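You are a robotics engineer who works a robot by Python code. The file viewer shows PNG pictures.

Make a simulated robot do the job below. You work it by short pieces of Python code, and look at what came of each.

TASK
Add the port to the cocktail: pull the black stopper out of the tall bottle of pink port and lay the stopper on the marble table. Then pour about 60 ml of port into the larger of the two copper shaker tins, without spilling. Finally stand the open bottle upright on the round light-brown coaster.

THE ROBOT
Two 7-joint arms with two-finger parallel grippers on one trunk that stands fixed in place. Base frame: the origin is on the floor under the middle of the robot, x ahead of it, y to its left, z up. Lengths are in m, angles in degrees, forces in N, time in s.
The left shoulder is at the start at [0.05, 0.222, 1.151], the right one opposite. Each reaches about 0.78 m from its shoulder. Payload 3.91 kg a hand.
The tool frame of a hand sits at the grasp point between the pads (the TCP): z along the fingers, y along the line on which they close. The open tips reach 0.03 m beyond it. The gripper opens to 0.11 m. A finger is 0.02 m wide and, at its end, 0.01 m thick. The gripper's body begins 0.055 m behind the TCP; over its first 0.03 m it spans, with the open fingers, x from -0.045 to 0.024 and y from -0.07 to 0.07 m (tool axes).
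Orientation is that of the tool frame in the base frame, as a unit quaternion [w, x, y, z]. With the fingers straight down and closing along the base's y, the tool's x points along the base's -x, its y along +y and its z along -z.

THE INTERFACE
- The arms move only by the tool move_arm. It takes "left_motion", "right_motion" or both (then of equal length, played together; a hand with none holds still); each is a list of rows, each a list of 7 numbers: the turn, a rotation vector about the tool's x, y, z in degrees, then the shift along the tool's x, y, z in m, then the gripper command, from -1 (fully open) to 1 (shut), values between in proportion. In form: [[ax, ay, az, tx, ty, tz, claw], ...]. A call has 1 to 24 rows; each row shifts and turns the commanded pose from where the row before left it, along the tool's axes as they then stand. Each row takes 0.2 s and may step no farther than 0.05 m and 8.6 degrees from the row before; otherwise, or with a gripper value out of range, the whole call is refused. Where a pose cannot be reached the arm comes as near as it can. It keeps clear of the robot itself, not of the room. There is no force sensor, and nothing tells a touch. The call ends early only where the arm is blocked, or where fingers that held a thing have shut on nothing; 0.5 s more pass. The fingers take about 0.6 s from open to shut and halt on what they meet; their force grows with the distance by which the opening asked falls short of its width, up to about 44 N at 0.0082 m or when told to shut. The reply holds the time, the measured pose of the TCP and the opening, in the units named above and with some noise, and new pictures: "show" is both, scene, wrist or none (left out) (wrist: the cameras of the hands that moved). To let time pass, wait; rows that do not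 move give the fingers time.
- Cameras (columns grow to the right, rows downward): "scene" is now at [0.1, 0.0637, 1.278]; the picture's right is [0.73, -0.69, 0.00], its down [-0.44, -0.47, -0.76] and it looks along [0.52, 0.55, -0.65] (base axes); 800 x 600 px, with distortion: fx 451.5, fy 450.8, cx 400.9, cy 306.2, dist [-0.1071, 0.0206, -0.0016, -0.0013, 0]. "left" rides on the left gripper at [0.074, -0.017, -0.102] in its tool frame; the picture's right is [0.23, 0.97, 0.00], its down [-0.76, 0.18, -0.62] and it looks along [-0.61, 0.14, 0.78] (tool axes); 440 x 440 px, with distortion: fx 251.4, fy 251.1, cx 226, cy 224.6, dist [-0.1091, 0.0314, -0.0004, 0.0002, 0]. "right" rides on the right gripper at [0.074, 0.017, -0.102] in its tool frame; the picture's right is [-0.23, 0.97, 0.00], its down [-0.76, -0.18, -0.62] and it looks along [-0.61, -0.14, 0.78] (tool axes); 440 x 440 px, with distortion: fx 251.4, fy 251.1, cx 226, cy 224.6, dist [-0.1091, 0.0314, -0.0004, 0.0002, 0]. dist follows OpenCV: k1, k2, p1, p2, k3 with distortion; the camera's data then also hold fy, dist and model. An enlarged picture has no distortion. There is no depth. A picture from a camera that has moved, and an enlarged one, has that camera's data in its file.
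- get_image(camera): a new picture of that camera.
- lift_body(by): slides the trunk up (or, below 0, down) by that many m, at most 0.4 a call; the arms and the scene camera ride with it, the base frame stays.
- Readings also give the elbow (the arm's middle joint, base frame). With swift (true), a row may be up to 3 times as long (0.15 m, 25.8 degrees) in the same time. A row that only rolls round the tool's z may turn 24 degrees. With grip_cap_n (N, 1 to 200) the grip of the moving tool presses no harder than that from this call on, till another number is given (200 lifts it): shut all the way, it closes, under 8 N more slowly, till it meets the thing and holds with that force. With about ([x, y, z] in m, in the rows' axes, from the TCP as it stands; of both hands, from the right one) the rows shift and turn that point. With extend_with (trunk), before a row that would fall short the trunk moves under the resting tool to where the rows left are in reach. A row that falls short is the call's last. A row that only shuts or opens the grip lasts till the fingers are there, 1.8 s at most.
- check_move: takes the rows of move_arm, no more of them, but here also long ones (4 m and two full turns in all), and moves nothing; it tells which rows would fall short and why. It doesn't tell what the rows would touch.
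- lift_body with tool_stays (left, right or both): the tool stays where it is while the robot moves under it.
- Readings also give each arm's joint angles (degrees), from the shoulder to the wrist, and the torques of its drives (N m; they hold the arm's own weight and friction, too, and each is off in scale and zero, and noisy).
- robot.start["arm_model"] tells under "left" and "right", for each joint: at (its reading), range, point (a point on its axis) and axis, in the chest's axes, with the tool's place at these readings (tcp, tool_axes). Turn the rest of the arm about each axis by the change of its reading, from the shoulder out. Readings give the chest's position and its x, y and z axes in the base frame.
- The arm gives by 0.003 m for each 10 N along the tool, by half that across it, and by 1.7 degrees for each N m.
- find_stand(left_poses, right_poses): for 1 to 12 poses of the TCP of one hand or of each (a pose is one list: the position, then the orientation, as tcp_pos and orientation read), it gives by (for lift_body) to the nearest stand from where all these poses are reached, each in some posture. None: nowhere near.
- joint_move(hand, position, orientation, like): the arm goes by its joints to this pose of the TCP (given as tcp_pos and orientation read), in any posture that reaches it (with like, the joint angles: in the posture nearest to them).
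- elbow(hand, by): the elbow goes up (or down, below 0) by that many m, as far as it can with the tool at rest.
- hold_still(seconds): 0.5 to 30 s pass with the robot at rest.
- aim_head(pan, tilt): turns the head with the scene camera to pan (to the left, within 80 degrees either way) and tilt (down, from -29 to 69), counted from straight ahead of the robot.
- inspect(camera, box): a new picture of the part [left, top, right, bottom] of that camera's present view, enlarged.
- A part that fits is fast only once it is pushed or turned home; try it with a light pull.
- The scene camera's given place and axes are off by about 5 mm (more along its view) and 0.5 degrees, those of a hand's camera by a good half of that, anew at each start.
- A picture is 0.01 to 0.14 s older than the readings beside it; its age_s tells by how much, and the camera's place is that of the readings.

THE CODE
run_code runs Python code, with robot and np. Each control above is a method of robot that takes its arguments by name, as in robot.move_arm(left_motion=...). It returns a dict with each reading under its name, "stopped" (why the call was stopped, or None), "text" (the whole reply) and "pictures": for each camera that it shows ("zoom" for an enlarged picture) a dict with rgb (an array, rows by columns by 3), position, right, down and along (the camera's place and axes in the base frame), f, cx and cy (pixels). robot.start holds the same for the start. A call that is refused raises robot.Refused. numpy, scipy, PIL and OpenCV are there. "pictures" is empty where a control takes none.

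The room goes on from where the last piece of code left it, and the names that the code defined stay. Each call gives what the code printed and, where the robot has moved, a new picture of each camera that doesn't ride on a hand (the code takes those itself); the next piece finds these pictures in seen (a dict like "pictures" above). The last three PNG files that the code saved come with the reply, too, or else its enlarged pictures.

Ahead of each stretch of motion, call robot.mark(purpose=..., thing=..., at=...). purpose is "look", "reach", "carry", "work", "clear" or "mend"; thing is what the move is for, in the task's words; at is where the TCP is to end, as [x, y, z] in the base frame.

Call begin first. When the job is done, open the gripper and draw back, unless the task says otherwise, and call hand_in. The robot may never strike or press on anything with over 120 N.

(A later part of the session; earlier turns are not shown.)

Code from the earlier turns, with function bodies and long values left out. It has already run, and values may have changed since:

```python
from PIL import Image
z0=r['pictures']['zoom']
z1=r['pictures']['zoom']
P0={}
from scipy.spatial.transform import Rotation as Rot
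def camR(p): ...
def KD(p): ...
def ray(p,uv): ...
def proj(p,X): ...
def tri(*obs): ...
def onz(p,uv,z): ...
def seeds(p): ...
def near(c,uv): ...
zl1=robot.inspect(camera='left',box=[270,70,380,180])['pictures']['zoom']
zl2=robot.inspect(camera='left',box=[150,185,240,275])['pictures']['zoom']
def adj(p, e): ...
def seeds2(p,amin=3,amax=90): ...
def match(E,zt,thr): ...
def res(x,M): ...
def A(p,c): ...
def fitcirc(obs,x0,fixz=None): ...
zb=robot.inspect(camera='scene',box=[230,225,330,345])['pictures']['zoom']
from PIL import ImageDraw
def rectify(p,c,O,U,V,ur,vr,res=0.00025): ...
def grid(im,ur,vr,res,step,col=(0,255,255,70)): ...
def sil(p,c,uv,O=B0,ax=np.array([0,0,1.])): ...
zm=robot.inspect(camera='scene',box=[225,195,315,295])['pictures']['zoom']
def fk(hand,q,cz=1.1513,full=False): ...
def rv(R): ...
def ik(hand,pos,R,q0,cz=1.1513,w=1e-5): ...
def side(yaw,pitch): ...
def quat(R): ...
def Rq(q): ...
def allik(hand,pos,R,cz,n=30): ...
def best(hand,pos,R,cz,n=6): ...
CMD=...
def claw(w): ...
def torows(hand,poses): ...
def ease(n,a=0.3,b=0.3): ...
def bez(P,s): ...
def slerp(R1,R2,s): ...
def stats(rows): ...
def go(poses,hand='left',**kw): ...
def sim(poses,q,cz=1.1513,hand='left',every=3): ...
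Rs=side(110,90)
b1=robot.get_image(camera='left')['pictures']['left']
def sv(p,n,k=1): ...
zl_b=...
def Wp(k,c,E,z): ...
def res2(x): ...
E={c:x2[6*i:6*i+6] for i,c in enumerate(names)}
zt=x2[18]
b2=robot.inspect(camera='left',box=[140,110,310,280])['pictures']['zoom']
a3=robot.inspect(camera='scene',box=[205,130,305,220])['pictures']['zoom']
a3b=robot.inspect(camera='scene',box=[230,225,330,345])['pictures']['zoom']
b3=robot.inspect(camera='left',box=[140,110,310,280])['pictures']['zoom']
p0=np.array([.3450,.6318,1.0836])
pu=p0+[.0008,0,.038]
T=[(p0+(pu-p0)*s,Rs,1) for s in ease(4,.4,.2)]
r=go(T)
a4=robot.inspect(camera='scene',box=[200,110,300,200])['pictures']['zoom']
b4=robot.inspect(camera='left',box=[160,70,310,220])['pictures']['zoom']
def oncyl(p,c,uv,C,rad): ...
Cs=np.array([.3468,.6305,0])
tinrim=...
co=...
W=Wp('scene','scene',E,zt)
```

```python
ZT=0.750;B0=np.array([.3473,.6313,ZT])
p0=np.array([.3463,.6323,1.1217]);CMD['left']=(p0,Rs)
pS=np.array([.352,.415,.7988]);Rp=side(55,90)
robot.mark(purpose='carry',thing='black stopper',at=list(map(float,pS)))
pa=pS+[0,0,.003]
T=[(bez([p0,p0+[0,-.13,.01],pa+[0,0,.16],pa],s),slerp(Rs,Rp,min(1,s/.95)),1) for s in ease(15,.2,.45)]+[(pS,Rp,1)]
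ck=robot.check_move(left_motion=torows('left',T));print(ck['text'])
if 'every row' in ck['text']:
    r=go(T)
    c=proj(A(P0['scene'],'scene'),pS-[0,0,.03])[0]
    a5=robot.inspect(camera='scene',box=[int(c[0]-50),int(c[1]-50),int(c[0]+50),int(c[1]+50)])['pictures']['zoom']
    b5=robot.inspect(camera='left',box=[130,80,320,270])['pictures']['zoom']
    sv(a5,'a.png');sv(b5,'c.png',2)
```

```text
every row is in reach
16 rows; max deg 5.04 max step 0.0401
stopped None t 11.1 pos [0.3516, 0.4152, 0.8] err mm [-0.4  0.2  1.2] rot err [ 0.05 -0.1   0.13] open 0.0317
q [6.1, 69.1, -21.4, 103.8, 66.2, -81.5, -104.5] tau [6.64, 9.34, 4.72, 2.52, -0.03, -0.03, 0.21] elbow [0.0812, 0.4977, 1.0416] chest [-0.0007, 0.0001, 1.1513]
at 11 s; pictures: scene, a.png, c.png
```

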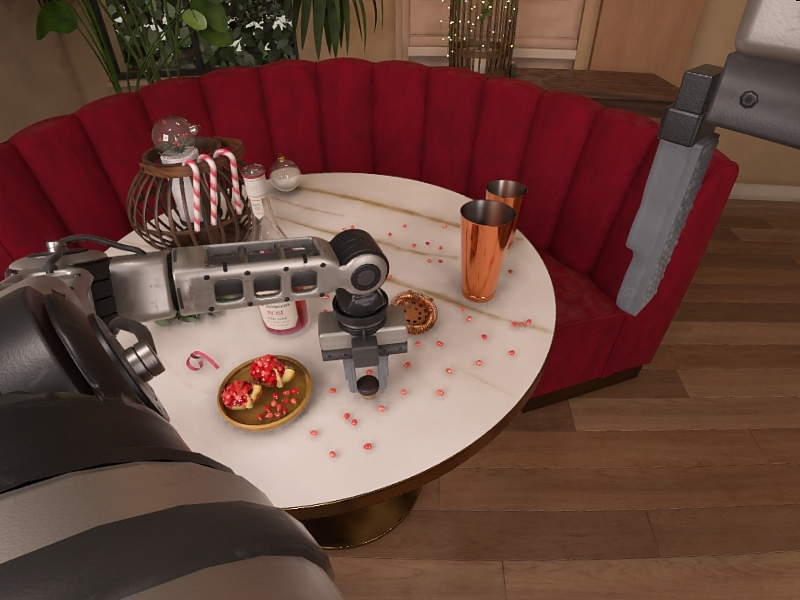

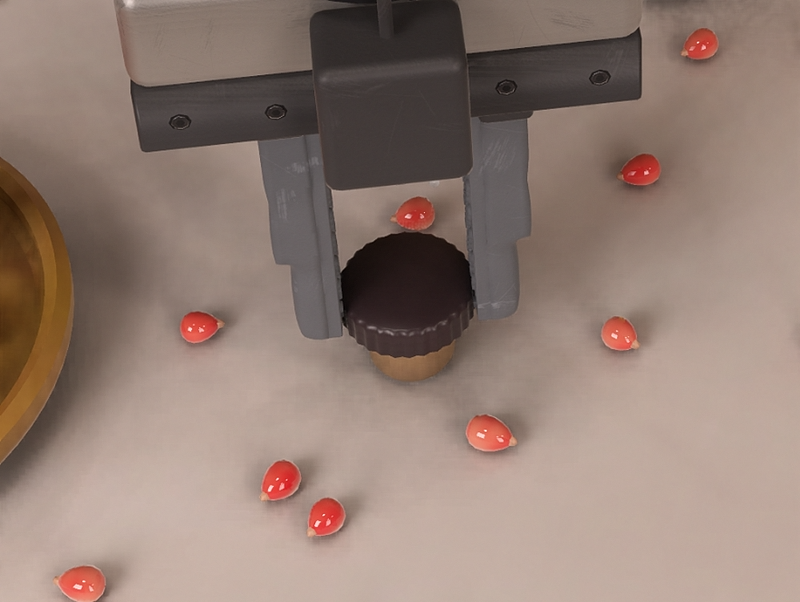

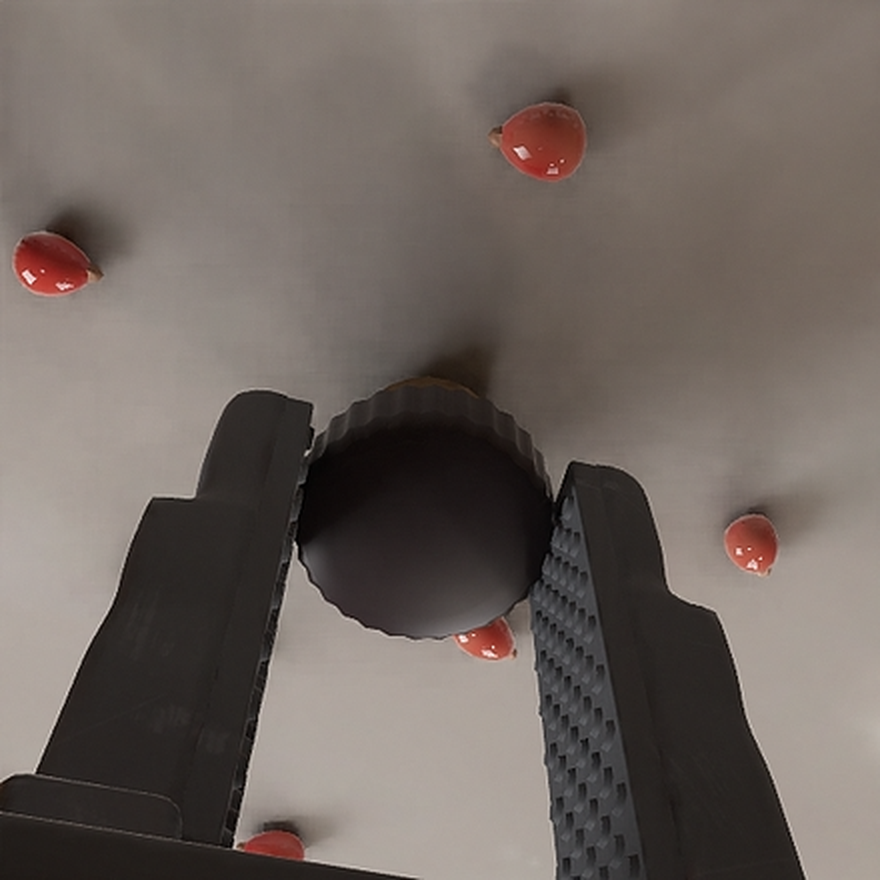

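```python
for a,b in [((414,213),(543,142)),((199,327),(50,263)),((619,333),(751,542))]:
    print(tri((A(a5,'scene'),a),(A(b5,'left'),np.array(b)/2)))
print(oncyl(a5,'scene',(412,380),[.352,.414,0],.0100), onz(A(a5,'scene'),(412,380),.75), tri((A(a5,'scene'),(408,283)),(A(b5,'left'),(425/2,530/2))))
print(b5['position']-Rp@[.074,-.017,-.102])
q=np.array(r['left_joint angles'])
YG=52;PG=18;HG=.108
Rg=side(YG,PG);dG=np.array([np.cos(np.radians(YG)),np.sin(np.radians(YG)),0]);pg=B0+[0,0,HG]-.003*dG
p1=pS+[0,0,.0];ppg=pg-.085*Rg[:,2]
Trel=[(pS-[0,0,.0007],Rp,1),(pS-[0,0,.0007],Rp,claw(.05))]
ss=ease(13,.3,.3)
T3=[(bez([p1,p1+[0,0,.09],pg-.19*Rg[:,2]+[.03,-.02,-.02],ppg],s),slerp(Rp,Rg,np.clip((s-.03)/.97,0,1)),claw(.05+.06*min(1,s*1.5))) for s in ss]
stats(torows('left',Trel+T3))
qq=q
for p,R,g in T3:
    qq,e=ik('left',p,R,qq);P=fk('left',qq,full=True)[2]
    tipsd=min(np.linalg.norm((p+R@[xx,yy,.03]-B0)[:2]) for xx in(-.01,.01) for yy in (-.055,.055))
    print(p.round(3),qq.round(0),round(e,4),'wrist',P[5].round(3),'elbow',P[3].round(3),'tip',round(tipsd,3),'cam',np.linalg.norm((p+R@[.1,0,-.09]-B0)[:2]).round(3))
print(robot.check_move(left_motion=torows('left',Trel+T3+[(pg,Rg,-1)]))['text'])
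```

```text
(array([0.3797, 0.4463, 0.7536]), [0.00023957334148622697, 0.00023957334148618374])
(array([0.3159, 0.4555, 0.7528]), [0.0005956680726819139, 0.0005956680726818839])
(array([0.3915, 0.3803, 0.753 ]), [0.00040090703933344426, 0.0004009070393334975])
[0.3456 0.4063 0.7508] [0.346  0.4068 0.75  ] (array([0.3517, 0.4136, 0.7764]), [0.00053241600692896, 0.0005324160069290617])
[0.3524 0.4154 0.8004]
15 rows; max deg 7.28 max step 0.0231
[0.352 0.415 0.804] [   6.   70.  -21.  104.   67.  -82. -104.] 0.0 wrist [0.352 0.415 0.994] elbow [0.08  0.499 1.044] tip 0.18 cam 0.148
[0.351 0.416 0.818] [   5.   72.  -20.  108.   65.  -81. -101.] 0.0 wrist [0.344 0.407 1.007] elbow [0.076 0.504 1.056] tip 0.178 cam 0.15
[0.346 0.419 0.836] [  1.  77. -19. 115.  61. -79. -95.] 0.0 wrist [0.327 0.394 1.023] elbow [0.07  0.511 1.081] tip 0.173 cam 0.151
[0.338 0.425 0.853] [ -3.  86. -19. 121.  57. -73. -87.] 0.0 wrist [0.306 0.381 1.035] elbow [0.067 0.519 1.123] tip 0.165 cam 0.152
[0.328 0.434 0.866] [ -4.  95. -25. 127.  50. -68. -76.] 0.0 wrist [0.282 0.372 1.04 ] elbow [0.069 0.519 1.169] tip 0.156 cam 0.153
[0.317 0.446 0.876] [ -3. 101. -31. 131.  41. -65. -66.] 0.0 wrist [0.258 0.367 1.039] elbow [0.07  0.516 1.199] tip 0.146 cam 0.154
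[0.307 0.461 0.883] [ -3. 105. -37. 134.  29. -66. -57.] 0.0 wrist [0.235 0.367 1.032] elbow [0.069 0.512 1.217] tip 0.135 cam 0.155
[0.298 0.479 0.887] [ -3. 107. -43. 136.  17. -68. -49.] 0.0 wrist [0.215 0.37  1.02 ] elbow [0.069 0.511 1.225] tip 0.123 cam 0.155
[0.291 0.499 0.889] [ -4. 107. -48. 135.   6. -71. -43.] 0.0 wrist [0.199 0.379 1.003] elbow [0.069 0.511 1.224] tip 0.111 cam 0.155
[0.289 0.522 0.888] [ -6. 106. -51. 132.  -4. -75. -38.] 0.0 wrist [0.188 0.391 0.983] elbow [0.069 0.513 1.216] tip 0.098 cam 0.152
[0.291 0.544 0.887] [ -7. 104. -53. 127. -11. -77. -35.] 0.0 wrist [0.184 0.406 0.963] elbow [0.069 0.515 1.204] tip 0.086 cam 0.147
[0.294 0.559 0.885] [ -8. 102. -54. 124. -16. -79. -34.] 0.0 wrist [0.184 0.418 0.948] elbow [0.068 0.517 1.194] tip 0.078 cam 0.141
[0.296 0.565 0.884] [ -8. 101. -54. 122. -17. -79. -34.] 0.0 wrist [0.184 0.423 0.943] elbow [0.067 0.518 1.189] tip 0.076 cam 0.139
every row is in reach
at 11 s; pictures: scene
```

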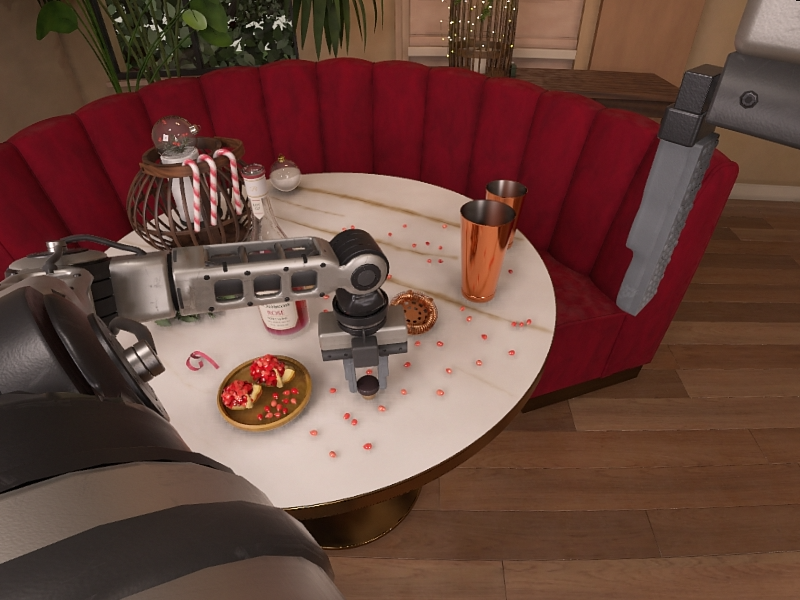

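```python
p0=np.array([.352,.4152,.7998]);CMD['left']=(p0,Rp)
p1=p0+[0,0,.022]
robot.mark(purpose='clear',thing='black stopper',at=list(map(float,p1)))
pd=p0-[0,0,.0012]
T=[(pd,Rp,1),(pd,Rp,claw(.052))]+[(pd+(p1-pd)*s,Rp,claw(.052+.015*s)) for s in (.2,.65,1)]
r=go(T)
a6=robot.inspect(camera='scene',box=[318,335,418,435])['pictures']['zoom']
```

```text
5 rows; max deg 0.0 max step 0.0104
stopped None t 12.8 pos [0.3503, 0.4128, 0.8211] err mm [-1.7 -2.4 -0.7] rot err [-0.   -0.    0.13] open 0.0668
q [6.2, 71.7, -19.8, 106.3, 68.7, -83.0, -103.4] tau [7.4, 9.4, 4.71, 2.31, 0.05, -0.17, 0.17] elbow [0.0806, 0.5041, 1.054] chest [-0.0008, 0.0, 1.1513]
at 13 s; pictures: scene, 081_zoom.png
```

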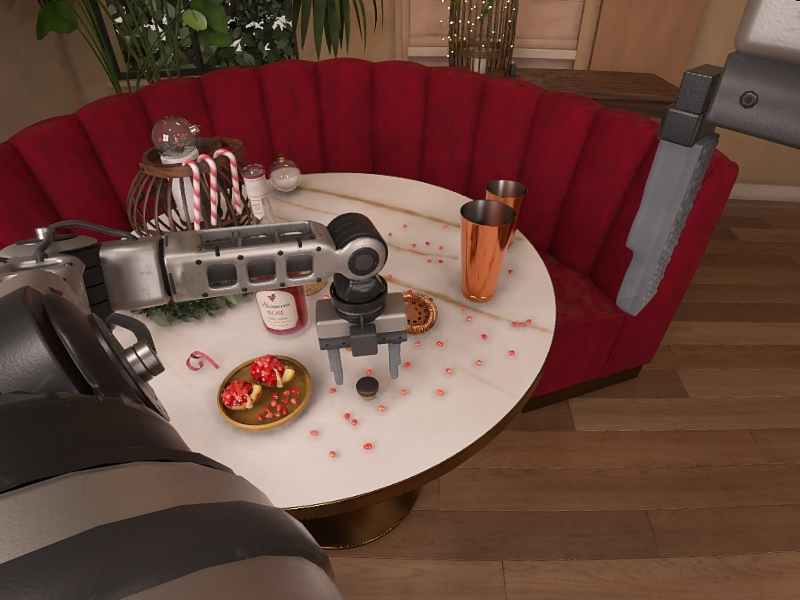

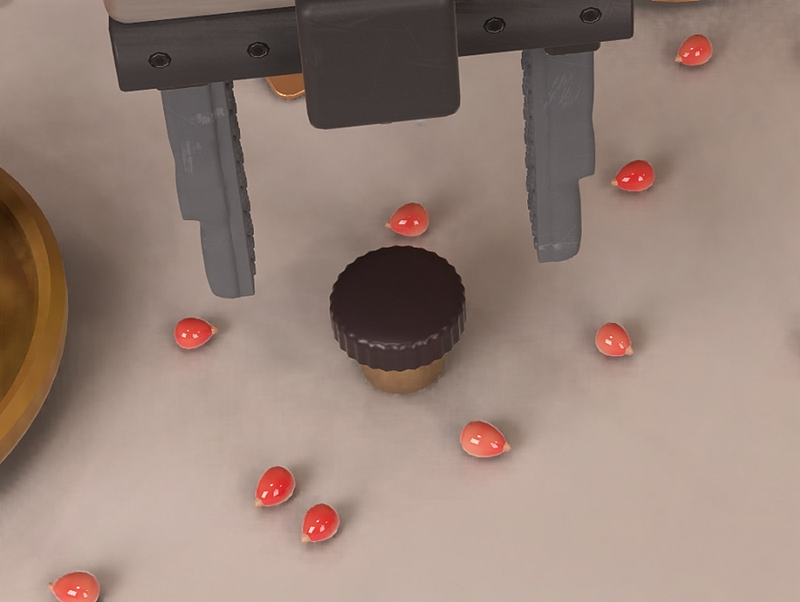

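```python
for uv in [(263,10),(248,90),(234,160),(236,210),(245,260),(280,385),(325,525),(395,0),(450,72),(490,135),(507,190),(522,290),(545,430),(553,490)]:
    print(sil(zb,'scene',uv,B0),end=' ')
print()
print('level',[oncyl(zm,'scene',uv,B0,.0395)[2]-ZT for uv in [(310,447),(400,456),(490,437),(550,400)]])
PH=np.array([0,.01,.06,.10,.12,.135,.147,.16,.175,.19,.2,.21,.225,.25,.2905]);PR=np.array([.039,.0395,.0408,.0417,.042,.0412,.039,.0352,.029,.0228,.019,.0167,.015,.0146,.0146])
def volmodel(wall=.0025,base=.009):
    h=np.linspace(base,.2905,700);rr=np.interp(h,PH,PR)-wall;dh=h[1]-h[0]
    def vol(th,lev):
        t=np.radians(max(th,1e-3));u=np.clip((lev-h*np.cos(t))/np.sin(t)/rr,-1,1)
        a=rr**2*(np.arcsin(u)+np.pi/2+u*np.sqrt(1-u*u));return a.sum()*dh*1e6,(a*h).sum()/max(a.sum(),1e-12)
    def hold(th,head=0): t=np.radians(th);return vol(th,.2905*np.cos(t)-rr[-1]*np.sin(t)+head)
    return vol,hold
vol,hold=volmodel()
print(vol(0,.146),vol(0,.29),vol(0,.23))
for th in range(60,86,2): print(th,np.round(hold(th),3),np.round(hold(th,.003)[0],1))
def Rb(psi,th):
    # bottle frame: columns d (forward), left, axis; tilted to the right by th
    return Rot.from_euler('ZX',[psi,th],degrees=True).as_matrix()
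G_R=Rb(YG,0).T@Rg;G_p=Rb(YG,0).T@(pg-B0)
LIP=np.array([0,-.013,.2905]);TIN=np.array([.662,.4597,.9207])
def pourpose(L,psi,th):
    R=Rb(psi,th);return np.array(L)+R@(G_p-LIP),R@G_R
for q0 in ([-8,101,-54,122,-17,-79,-34],[-25,65,0,115,-20,-60,-65]):
  for psi in (30,45):
    qq,e=ik('left',pg,Rg,np.array(q0,float));print('grasp',qq.round(0))
    for th in (0,30,60,80):
        p,R=pourpose(TIN+[0,0,.03],psi,80);p=pg+(p-pg)*th/80;R=Rb(YG+(psi-YG)*th/80,th)@G_R
        qq,e=ik('left',p,R,qq);print(psi,th,p,qq.round(0),round(e,4),fk('left',qq,full=True)[2][[3,5]].round(2).tolist())
```

```text
(np.float64(202.9), np.float64(17.8)) (np.float64(177.9), np.float64(27.8)) (np.float64(155.5), np.float64(37.1)) (np.float64(137.9), np.float64(40.5)) (np.float64(119.2), np.float64(42.0)) (np.float64(68.0), np.float64(42.2)) (np.float64(3.8), np.float64(40.5)) (np.float64(198.8), np.float64(-20.0)) (np.float64(171.8), np.float64(-31.7)) (np.float64(147.4), np.float64(-40.1)) (np.float64(126.0), np.float64(-42.2)) (np.float64(85.6), np.float64(-41.0)) (np.float64(23.9), np.float64(-39.9)) (np.float64(-4.5), np.float64(-38.8)) 
level [np.float64(0.14656653753834203), np.float64(0.14682654640604142), np.float64(0.1460390851111013), np.float64(0.14518542328723982)]
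(np.float64(635.518638535931), np.float64(0.07850372588905032)) (np.float64(812.2636485535149), np.float64(0.10189593453879583)) (np.float64(784.4155853158248), np.float64(0.09629413427929465))
60 [802.902   0.1  ] 805.6
62 [802.072   0.1  ] 804.9
64 [801.123   0.099] 804.2
66 [800.02    0.099] 803.3
68 [798.719   0.099] 802.3
70 [797.154   0.099] 801.1
72 [794.107   0.098] 799.7
74 [781.025   0.097] 794.0
76 [756.963   0.095] 776.4
78 [719.774   0.093] 746.2
80 [664.052   0.091] 698.9
82 [586.837   0.09 ] 628.5
84 [499.021   0.089] 543.6
grasp [ -4.  92. -49. 102. -17. -63. -40.]
30 0 [0.3455 0.6289 0.858 ] [ -4.  92. -49. 102. -17. -63. -40.] 0.0 [[0.06, 0.52, 1.15], [0.23, 0.49, 0.92]]
30 30 [0.4291 0.624  0.8857] [ 14.  80. -47.  94. -12. -62. -93.] 0.0 [[0.08, 0.51, 1.09], [0.32, 0.48, 0.94]]
30 60 [0.5127 0.6191 0.9134] [  32.   68.  -53.   80.  -19.  -58. -132.] 0.0 [[0.13, 0.49, 1.05], [0.4, 0.47, 0.94]]
30 80 [0.5684 0.6158 0.9318] [  43.   60.  -58.   67.  -27.  -52. -150.] 0.0 [[0.17, 0.47, 1.04], [0.44, 0.48, 0.94]]
grasp [ -4.  92. -49. 102. -17. -63. -40.]
45 0 [0.3455 0.6289 0.858 ] [ -4.  92. -49. 102. -17. -63. -40.] 0.0 [[0.06, 0.52, 1.15], [0.23, 0.49, 0.92]]
45 30 [0.4151 0.6129 0.8857] [ 14.  79. -47.  97. -10. -70. -94.] 0.0 [[0.08, 0.51, 1.09], [0.32, 0.46, 0.94]]
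45 60 [0.4848 0.5969 0.9134] [  32.   66.  -53.   86.  -15.  -76. -134.] 0.0 [[0.13, 0.49, 1.04], [0.4, 0.43, 0.94]]
45 80 [0.5312 0.5863 0.9318] [  42.   58.  -59.   76.  -21.  -76. -154.] 0.0 [[0.17, 0.46, 1.03], [0.44, 0.42, 0.94]]
grasp [-45.  66.  14. 102. -23. -54. -70.]
30 0 [0.3455 0.6289 0.858 ] [-45.  66.  14. 102. -23. -54. -70.] 0.0 [[-0.02, 0.5, 1.05], [0.23, 0.49, 0.92]]
30 30 [0.4291 0.624  0.8857] [ -11.   67.   -9.   94.  -17.  -58. -110.] 0.0 [[0.05, 0.49, 1.03], [0.32, 0.48, 0.94]]
30 60 [0.5127 0.6191 0.9134] [  16.   59.  -25.   80.  -25.  -54. -145.] 0.0 [[0.11, 0.47, 1.0], [0.4, 0.47, 0.94]]
30 80 [0.5684 0.6158 0.9318] [  30.   53.  -33.   67.  -34.  -47. -160.] 0.0 [[0.16, 0.45, 1.0], [0.44, 0.48, 0.94]]
grasp [-45.  66.  14. 102. -23. -54. -70.]
45 0 [0.3455 0.6289 0.858 ] [-45.  66.  14. 102. -23. -54. -70.] 0.0 [[-0.02, 0.5, 1.05], [0.23, 0.49, 0.92]]
45 30 [0.4151 0.6129 0.8857] [ -11.   65.   -8.   97.  -18.  -66. -111.] 0.0 [[0.05, 0.49, 1.02], [0.32, 0.46, 0.94]]
45 60 [0.4848 0.5969 0.9134] [  16.   56.  -24.   86.  -26.  -72. -147.] 0.0 [[0.11, 0.46, 0.99], [0.4, 0.43, 0.94]]
45 80 [0.5312 0.5863 0.9318] [  29.   50.  -33.   76.  -33.  -71. -165.] 0.0 [[0.16, 0.44, 0.98], [0.44, 0.42, 0.94]]
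at 13 s; pictures: none, as the robot has not moved
```

```python
p1=np.array([.3511,.414,.8214]);CMD['left']=(p1,Rp)
COA=np.array([.4387,.7199,.7558])
for PGx in (18,):
  Rg=side(YG,PGx);G_R=Rb(YG,0).T@Rg
  for psi in (20,30,40):
    seq=[(np.array([.31,.46,.885]),slerp(Rp,Rg,.5),-1),(pg-.085*Rg[:,2],Rg,-1),(pg,Rg,-1),(pg+[0,0,.04],Rg,1)]
    pe,Re=pourpose(TIN+[0,0,.025],psi,78)
    seq+=[((pe+pg)/2+[0,0,.03],Rb((psi+YG)/2,40)@G_R,1),(pe,Re,1)]+[pourpose(TIN+[0,0,.02],psi,th)+(1,) for th in (84,90,96,102,84)]+[((pe+pg)/2+[0.03,0.05,.03],Rb((psi+YG)/2,40)@G_R,1),(COA+[0,0,HG],Rb(45,0)@G_R,1)]
    print(PGx,psi,robot.check_move(left_motion=torows('left',seq))['text'])
```

```text
18 20 every row is in reach
18 30 every row is in reach
18 40 every row is in reach
at 13 s; pictures: scene
```

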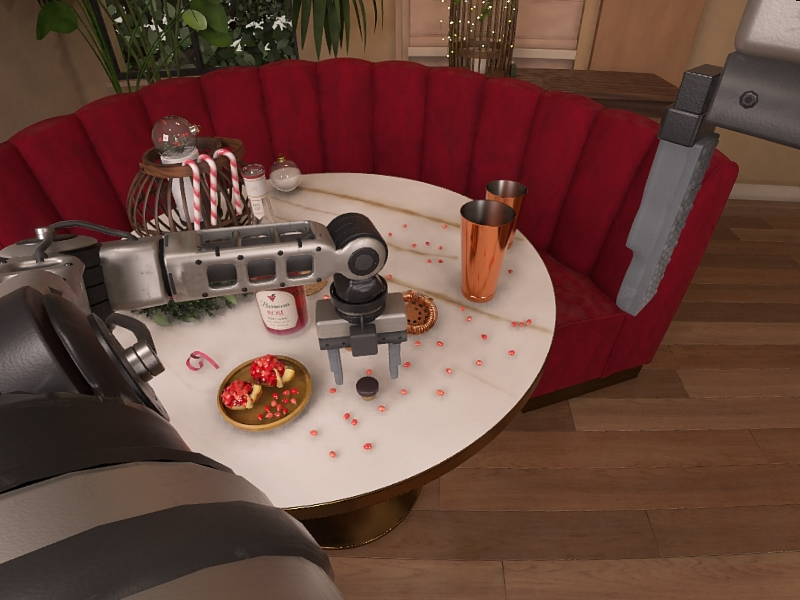

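```python
HG=.106;Rg=side(YG,PG);pg=B0+[0,0,HG]-.003*dG;G_R=Rb(YG,0).T@Rg;G_p=Rb(YG,0).T@(pg-B0)
ppg=pg-.085*Rg[:,2]
def resample(f,n,a=.3,b=.3,wr=.0036):
    U=np.linspace(0,1,401);Ps=[f(u) for u in U]
    d=np.r_[0,np.cumsum([np.hypot(np.linalg.norm(y[0]-x[0]),wr*np.degrees(np.linalg.norm(rv(x[1].T@y[1])))) for x,y in zip(Ps,Ps[1:])])]
    return [f(float(np.interp(s*d[-1],d,U))) for s in ease(n,a,b)]
def f(u):
    if u<.75:
        s=u/.75;k=1-(1-s)**1.4
        return bez([p1,p1+[-.005,0,.06],pg-.17*Rg[:,2]+[.008,-.006,-.012],ppg],s),slerp(Rp,Rg,k),claw(.067+.043*min(1,s*2))
    return ppg+(pg-ppg)*(u-.75)/.25,Rg,-1
T=resample(f,18,.15,.4)
print([round(min(np.linalg.norm((p+R@[xx,yy,zz]-B0)[:2]) for xx in(-.01,.01) for yy in (-.055,.055) for zz in (0,.015,.03)),3) for p,R,g in T])
stats(torows('left',T))
ck=robot.check_move(left_motion=torows('left',T));print(ck['text'])
robot.mark(purpose='reach',thing='bottle of pink port',at=list(map(float,pg)))
if 'every row' in ck['text']:
    r=go(T)
    a7=robot.inspect(camera='scene',box=[200,220,350,370])['pictures']['zoom']
    b7=robot.get_image(camera='left')['pictures']['left']
    sv(a7,'a.png');sv(b7,'c.png',2)
```

```text
[np.float64(0.18), np.float64(0.176), np.float64(0.17), np.float64(0.163), np.float64(0.154), np.float64(0.145), np.float64(0.135), np.float64(0.126), np.float64(0.116), np.float64(0.107), np.float64(0.096), np.float64(0.084), np.float64(0.068), np.float64(0.058), np.float64(0.055), np.float64(0.055), np.float64(0.055), np.float64(0.055)]
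18 rows; max deg 7.21 max step 0.0261
every row is in reach
18 rows; max deg 7.21 max step 0.0261
stopped None t 16.7 pos [0.346, 0.6299, 0.858] err mm [0.5 1.  2. ] rot err [-0.17  0.29 -0.11] open 0.1078
q [-12.7, 92.1, -40.5, 102.0, -17.4, -63.4, -39.7] tau [5.2, 12.09, 3.51, 0.4, -0.5, -0.76, 0.22] elbow [0.0653, 0.5177, 1.144] chest [-0.0007, 0.0002, 1.1513]
at 17 s; pictures: scene, a.png, c.png
```

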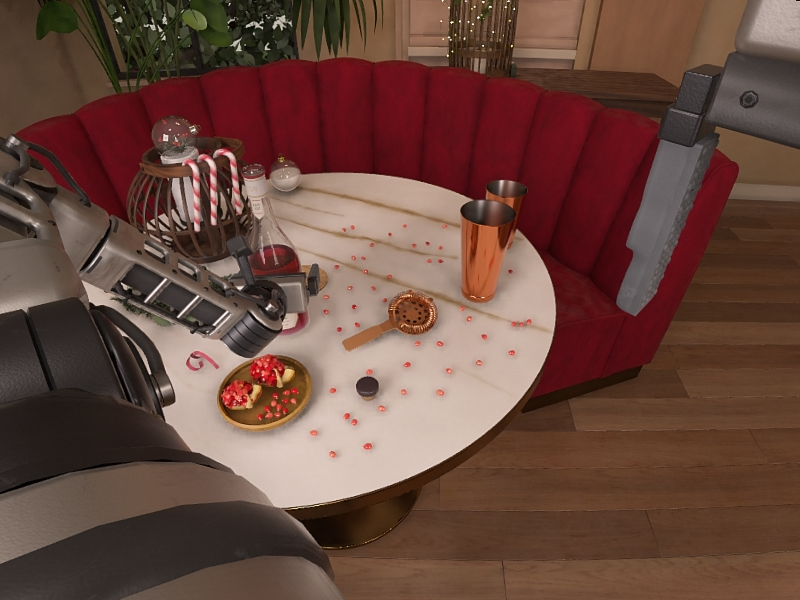

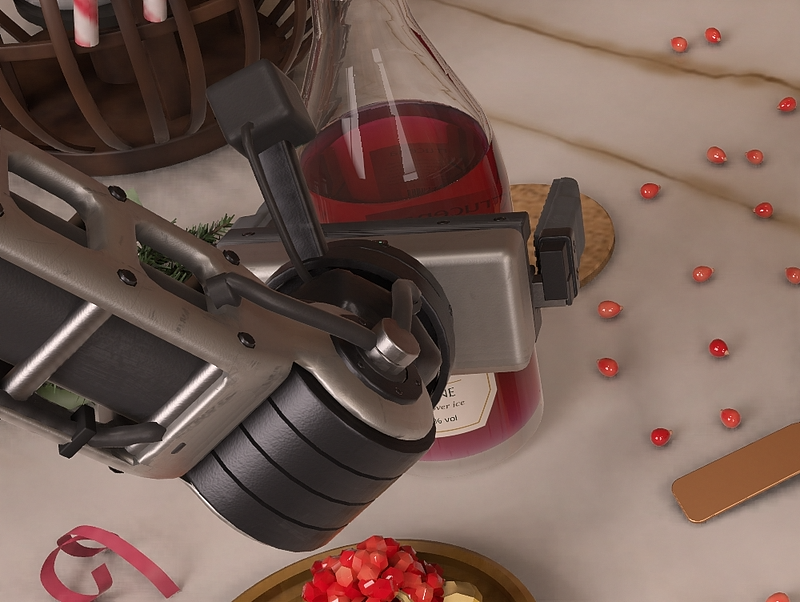

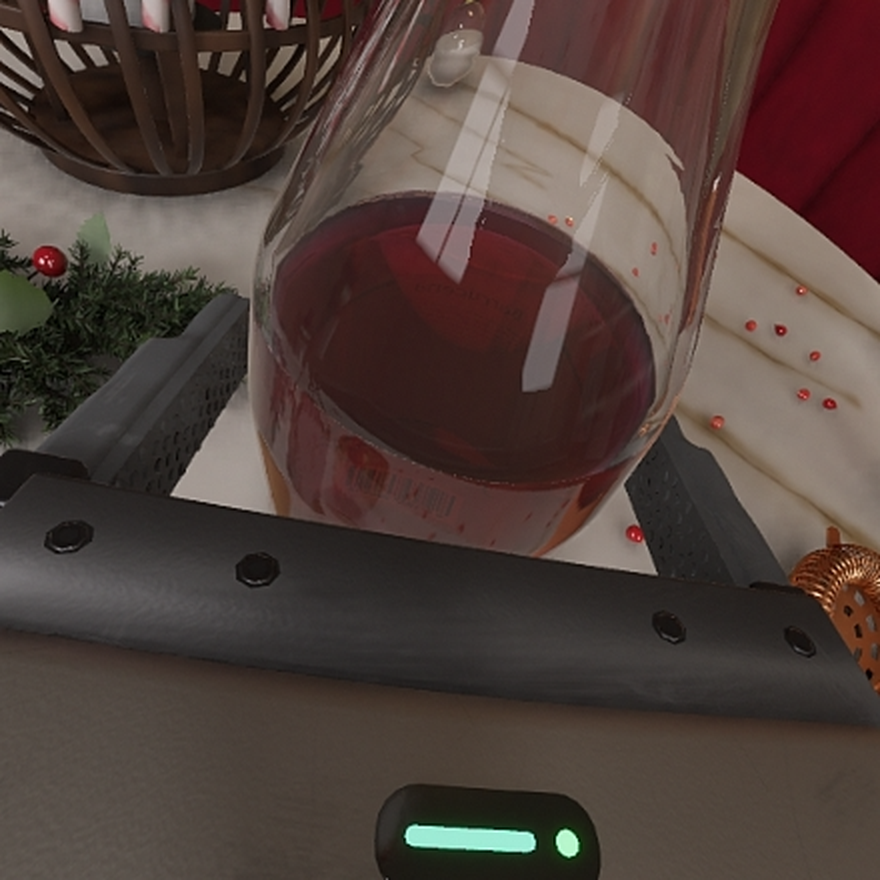

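```python
for uv in [(249,330),(262,235),(310,140),(372,10),(778,5),(735,180),(700,350),(660,440)]:
    h,rr=sil(b7,'left',np.array(uv)/2-.25,B0);print(uv,h,rr,round(np.interp(h/1000,PH,PR)*1000,1))
print(b7['position']-Rg@[.074,-.017,-.102])
pm=np.array([.346,.6297,.8572]);CMD['left']=(pm,Rg)
r=go([(pm,Rg,1)],grip_cap_n=200)
rGrasp=r
a8=robot.inspect(camera='scene',box=[200,150,330,280])['pictures']['zoom']
b8=robot.get_image(camera='left')['pictures']['left']
b8z=robot.inspect(camera='left',box=[120,60,350,290])['pictures']['zoom']
sv(a8,'a.png');sv(b8,'b.png',2);sv(b8z,'c.png',2)
```

```text
(249, 330) 142.0 41.0 39.9
(262, 235) 158.3 37.6 35.7
(310, 140) 170.6 30.9 30.8
(372, 10) 185.4 24.4 24.7
(778, 5) 197.5 -18.8 20.0
(735, 180) 182.3 -25.2 26.0
(700, 350) 163.2 -34.9 33.9
(660, 440) 148.2 -39.5 38.6
[0.3462 0.6285 0.8561]
1 rows; max deg 0.0 max step 0.0
stopped None t 17.8 pos [0.3455, 0.6302, 0.8582] err mm [-0.5  0.5  1. ] rot err [-0.06  0.03 -0.1 ] open 0.0828
q [-12.6, 92.2, -40.5, 102.0, -16.9, -63.4, -39.9] tau [5.75, 10.85, 4.21, 1.16, -0.79, -0.38, 0.08] elbow [0.0636, 0.5173, 1.1464] chest [-0.0009, 0.0002, 1.1513]
at 18 s; pictures: scene, a.png, b.png, c.png
```

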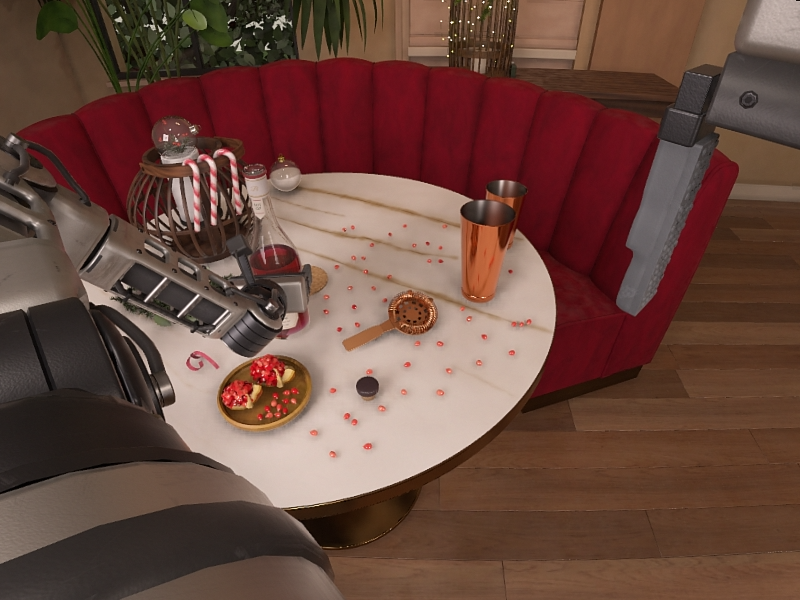

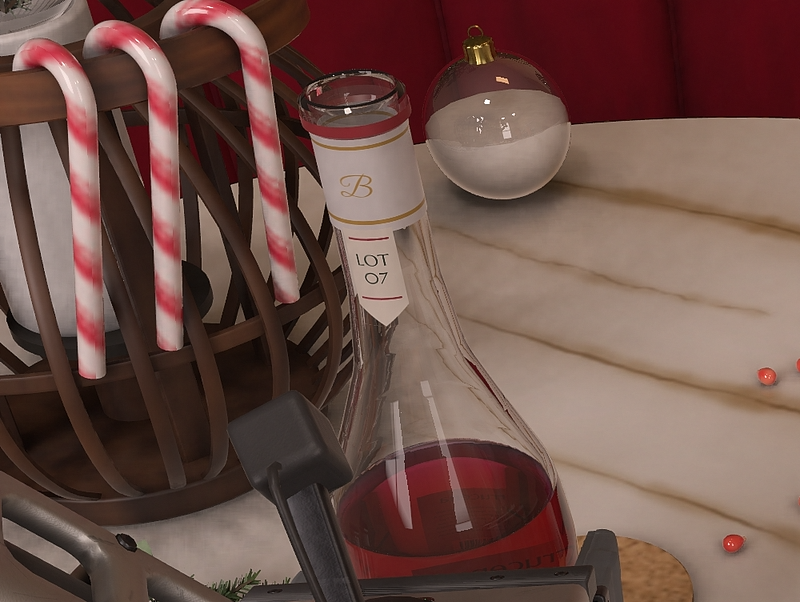

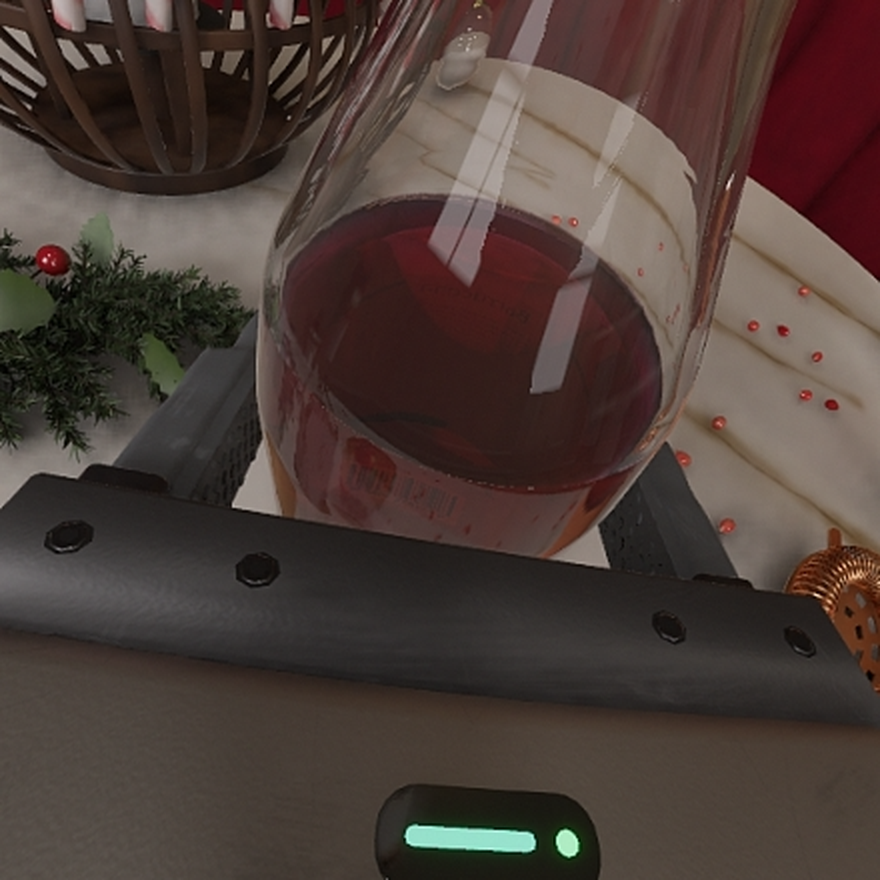

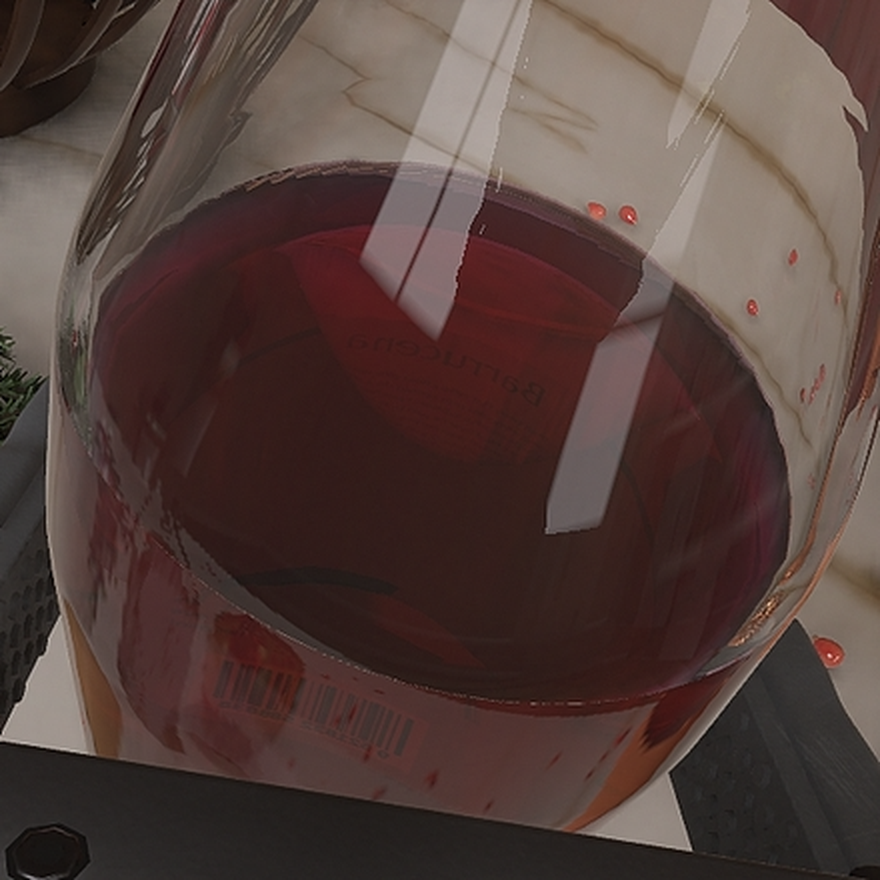

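```python
pm=np.mean([r['left_tcp_pos'],b8['position']-Rg@[.074,-.017,-.102],b8z['position']-Rg@[.074,-.017,-.102],[.346,.6297,.8572]],axis=0);print(pm)
CMD['left']=(pm,Rg);pGraspB=pm.copy()
G_R=Rb(YG,0).T@Rg;G_p=Rb(YG,0).T@(pm-B0);print(G_p);G_p[1]=0
PSI=35;dirP=np.array([np.sin(np.radians(PSI)),-np.cos(np.radians(PSI)),0])
L0=TIN-.012*dirP
pe,Re=pourpose(L0+[0,0,.05],PSI,62);print(pe)
def sm(x): x=np.clip(x,0,1);return x*x*(3-2*x)
def f(u):
    k=np.clip((u-.12)/.88,0,1);k=k**1.4
    return bez([pm,pm+[0,0,.075],pe+[-.08,.01,.03],pe],u),Rb(YG+(PSI-YG)*k,62*k)@G_R,1
T=resample(f,20,.35,.4)
def bottle(p,R): Rbb=R@G_R.T;return p-Rbb@G_p,Rbb
ang=np.linspace(0,2*np.pi,24,endpoint=False);hh=np.linspace(0,.2905,60)
SURF=np.array([[np.interp(h,PH,PR)*np.cos(a),np.interp(h,PH,PR)*np.sin(a),h] for h in hh for a in ang])
a2_=np.linspace(0,2*np.pi,72);RIM=TIN+np.c_[.046*np.cos(a2_),.046*np.sin(a2_),0*a2_]
def clear(T):
    for p,R,g in T:
        o,Rbb=bottle(p,R);X=o+SURF@Rbb.T
        print(p.round(3),'tilt',np.degrees(np.arccos(Rbb[2,2])).round(1),'low',(X[:,2].min()-ZT).round(3),'rim',np.linalg.norm(X[:,None]-RIM[None],axis=2).min().round(3),'lip',(o+Rbb@LIP-TIN).round(3))
clear(T)
ck=robot.check_move(left_motion=torows('left',T));print(ck['text'])
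robot.mark(purpose='carry',thing='bottle of pink port',at=list(map(float,pe)))
if 'every row' in ck['text']:
    r=go(T)
    a9=robot.inspect(camera='scene',box=[320,140,540,320])['pictures']['zoom']
    a9z=robot.inspect(camera='scene',box=[430,160,530,240])['pictures']['zoom']
    b9=robot.get_image(camera='left')['pictures']['left']
    sv(a9,'a.png');sv(a9z,'b.png');sv(b9,'c.png',2)
```

```text
[0.346  0.6299 0.8573]
[-0.0019  0.0002  0.1073]
[0.5573 0.6059 0.8962]
[0.346 0.63  0.86 ] tilt 0.0 low 0.003 rim 0.274 lip [-0.305  0.164  0.122]
[0.347 0.63  0.868] tilt 0.0 low 0.01 rim 0.272 lip [-0.304  0.164  0.13 ]
[0.351 0.629 0.88 ] tilt 0.0 low 0.022 rim 0.268 lip [-0.3    0.163  0.142]
[0.359 0.628 0.892] tilt 1.9 low 0.033 rim 0.258 lip [-0.287  0.158  0.154]
[0.371 0.627 0.902] tilt 5.3 low 0.041 rim 0.246 lip [-0.266  0.15   0.162]
[0.386 0.626 0.909] tilt 9.4 low 0.046 rim 0.231 lip [-0.242  0.14   0.167]
[0.402 0.624 0.913] tilt 13.8 low 0.05 rim 0.215 lip [-0.216  0.128  0.167]
[0.419 0.622 0.916] tilt 18.3 low 0.052 rim 0.198 lip [-0.191  0.116  0.165]
[0.435 0.62  0.917] tilt 22.9 low 0.053 rim 0.181 lip [-0.166  0.104  0.16 ]
[0.452 0.618 0.917] tilt 27.5 low 0.054 rim 0.164 lip [-0.142  0.091  0.153]
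[0.468 0.616 0.916] tilt 32.1 low 0.054 rim 0.147 lip [-0.119  0.079  0.144]
[0.484 0.615 0.914] tilt 36.8 low 0.055 rim 0.13 lip [-0.097  0.067  0.133]
[0.499 0.613 0.912] tilt 41.5 low 0.056 rim 0.113 lip [-0.076  0.055  0.12 ]
[0.514 0.611 0.909] tilt 46.1 low 0.056 rim 0.092 lip [-0.057  0.044  0.106]
[0.527 0.61  0.906] tilt 50.5 low 0.057 rim 0.073 lip [-0.042  0.034  0.092]
[0.537 0.608 0.903] tilt 54.3 low 0.059 rim 0.057 lip [-0.029  0.025  0.078]
[0.546 0.607 0.9  ] tilt 57.6 low 0.06 rim 0.044 lip [-0.019  0.018  0.067]
[0.552 0.607 0.898] tilt 60.0 low 0.061 rim 0.034 lip [-0.012  0.014  0.058]
[0.556 0.606 0.897] tilt 61.5 low 0.061 rim 0.028 lip [-0.008  0.011  0.052]
[0.557 0.606 0.896] tilt 62.0 low 0.061 rim 0.026 lip [-0.007  0.01   0.05 ]
every row is in reach
20 rows; max deg 4.91 max step 0.0169
stopped None t 23.0 pos [0.5563, 0.6048, 0.8946] err mm [-1.  -1.1 -1.6] rot err [-0.39 -0.01 -0.05] open 0.0828
q [31.7, 54.6, -41.5, 68.4, -26.2, -53.4, -142.1] tau [16.86, 12.24, 7.33, 4.05, -2.51, -0.66, 0.05] elbow [0.1606, 0.4566, 1.0044] chest [0.0008, 0.0006, 1.1495]
at 23 s; pictures: scene, a.png, b.png, c.png
```

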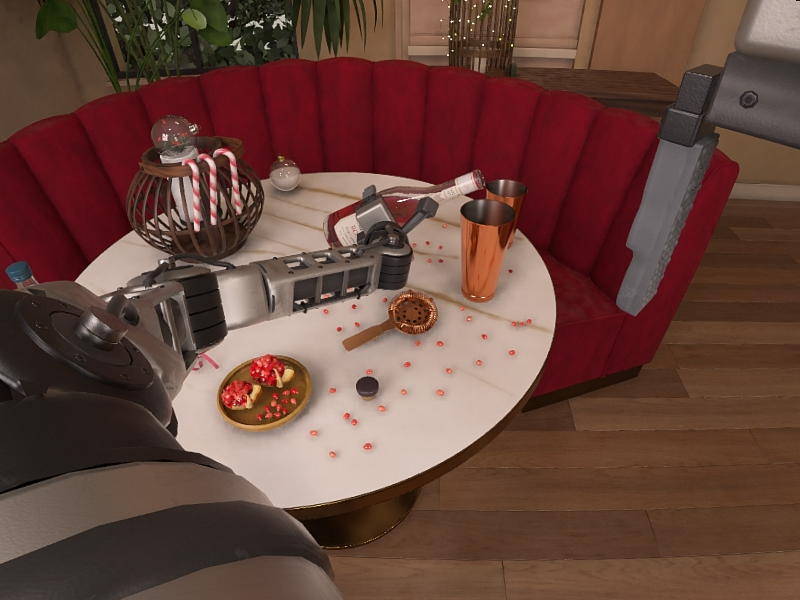

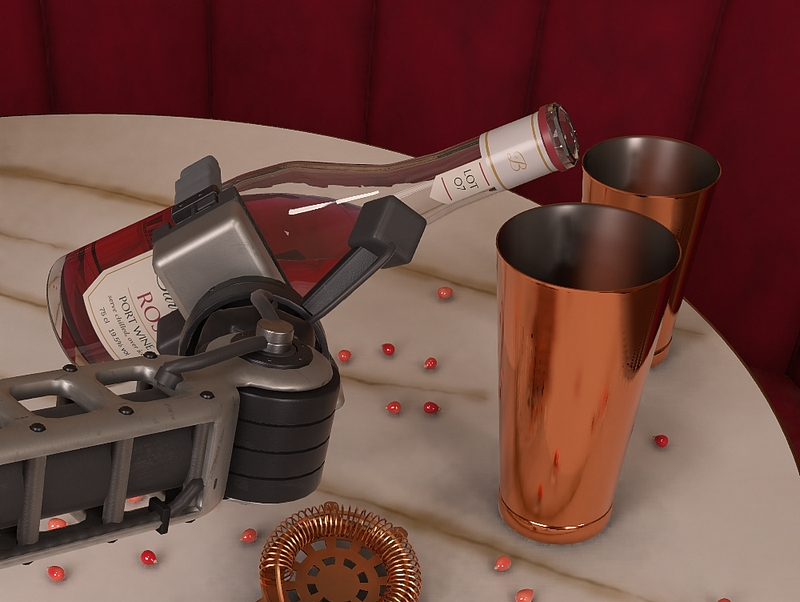

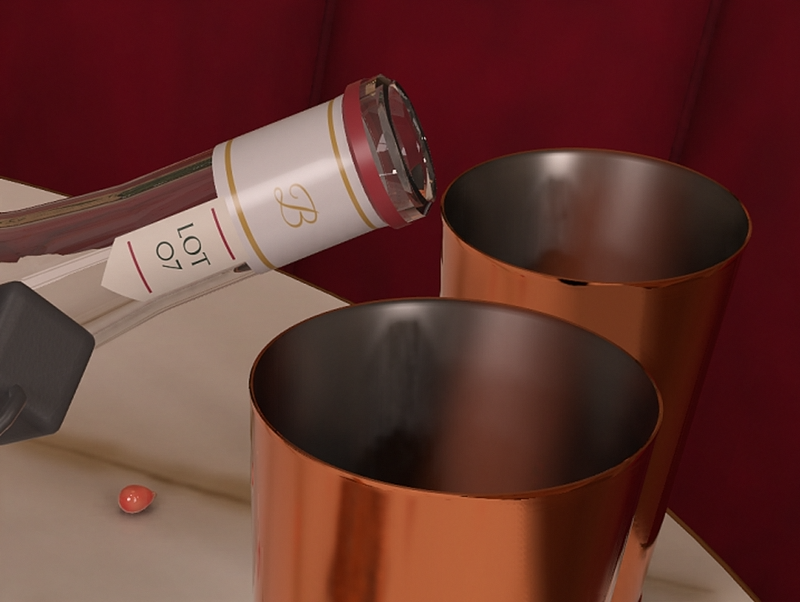

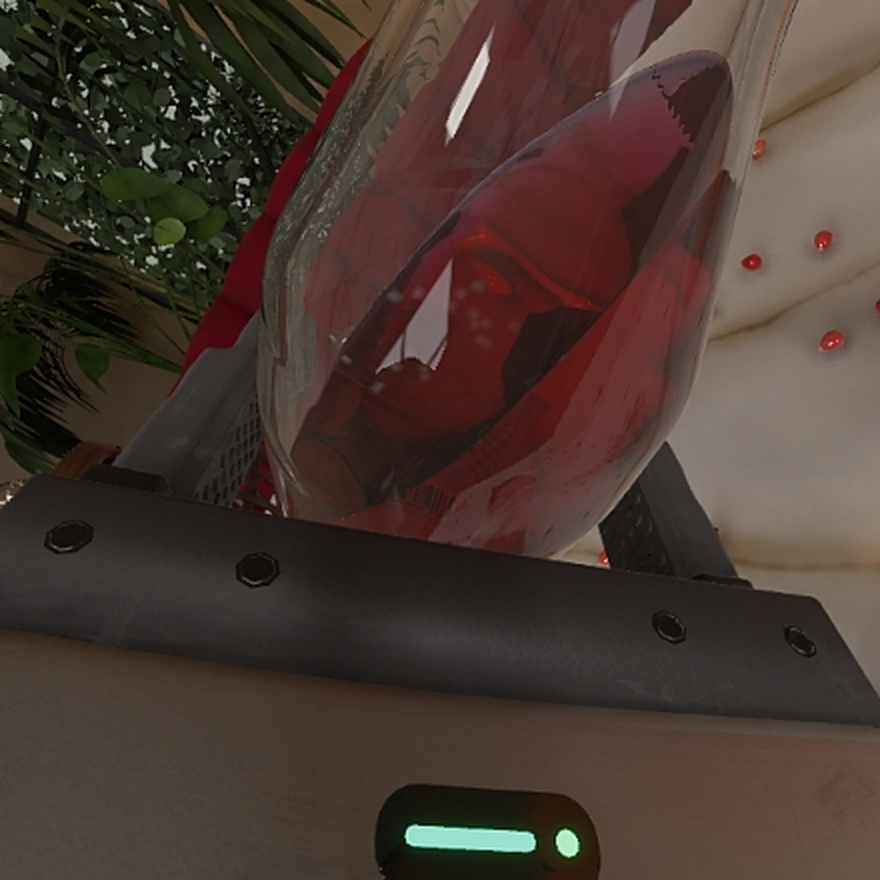

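```python
r9=r
CAMp=np.array([.074,-.017,-.102])
CAMR=np.mean([Rq(robot.start['left_orientation']).T@camR(robot.start['pictures']['left']),Rq(rGrasp['left_orientation']).T@camR(b8),Rq(r9['left_orientation']).T@camR(b9)],axis=0)
U_,S_,V_=np.linalg.svd(CAMR);CAMR=U_@V_
def toolfrom(p): R=camR(p)@CAMR.T;return p['position']-R@CAMp,R
pt,Rt=toolfrom(b9);print(pt,r9['left_tcp_pos'],np.degrees(rv(Rt.T@Rq(r9['left_orientation']))))
o,Rbb=bottle(pt,Rt)
def overlay(p,c,o,Rbb,name,k=1,extra=None):
    I=Image.fromarray(p['rgb']);I=I.resize((I.width*k,I.height*k),Image.LANCZOS);d=ImageDraw.Draw(I)
    aa=np.linspace(0,2*np.pi,90)
    Ls=[o+np.c_[rr*np.cos(aa),rr*np.sin(aa),h+0*aa]@Rbb.T for h,rr in zip(PH,PR)]+[RIM]*(c=='scene')+(extra or [])
    for X in Ls:
        for u in (proj(A(p,c),X)+.5)*k-.5:
            if abs(u).max()<3000: d.point(tuple(u),fill=(0,255,255))
    I.save(name)
overlay(a9,'scene',o,Rbb,'a.png');overlay(a9z,'scene',o,Rbb,'b.png')
b9z=robot.inspect(camera='left',box=[120,0,400,280])['pictures']['zoom']
def gam(p,n,k=2,g=.6):
    I=Image.fromarray((255*(p['rgb']/255.)**g).astype(np.uint8));I.resize((I.width*k,I.height*k),Image.LANCZOS).save(n)
gam(b9z,'c.png')
for uv in [(257,370),(263,270),(290,195),(335,115),(392,5),(797,5),(752,150),(712,320),(680,415),(620,497)]:
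    h,rr=sil(b9,'left',np.array(uv)/2-.25,o,Rbb[:,2]);print(uv,h,rr,round(np.interp(h/1000,PH,PR)*1000,1))
```

```text
[0.5562 0.6046 0.894 ] [0.5563, 0.6048, 0.8946] [ 0.0615 -0.0396 -0.1124]
(257, 370) 134.0 41.2 41.3
(263, 270) 154.2 38.6 36.9
(290, 195) 164.9 34.3 33.2
(335, 115) 175.0 28.7 29.0
(392, 5) 187.3 23.1 23.9
(797, 5) 199.0 -19.1 19.4
(752, 150) 186.8 -23.5 24.1
(712, 320) 168.5 -32.1 31.7
(680, 415) 155.2 -37.7 36.6
(620, 497) 134.4 -40.4 41.2
at 23 s; pictures: a.png, b.png, c.png
```

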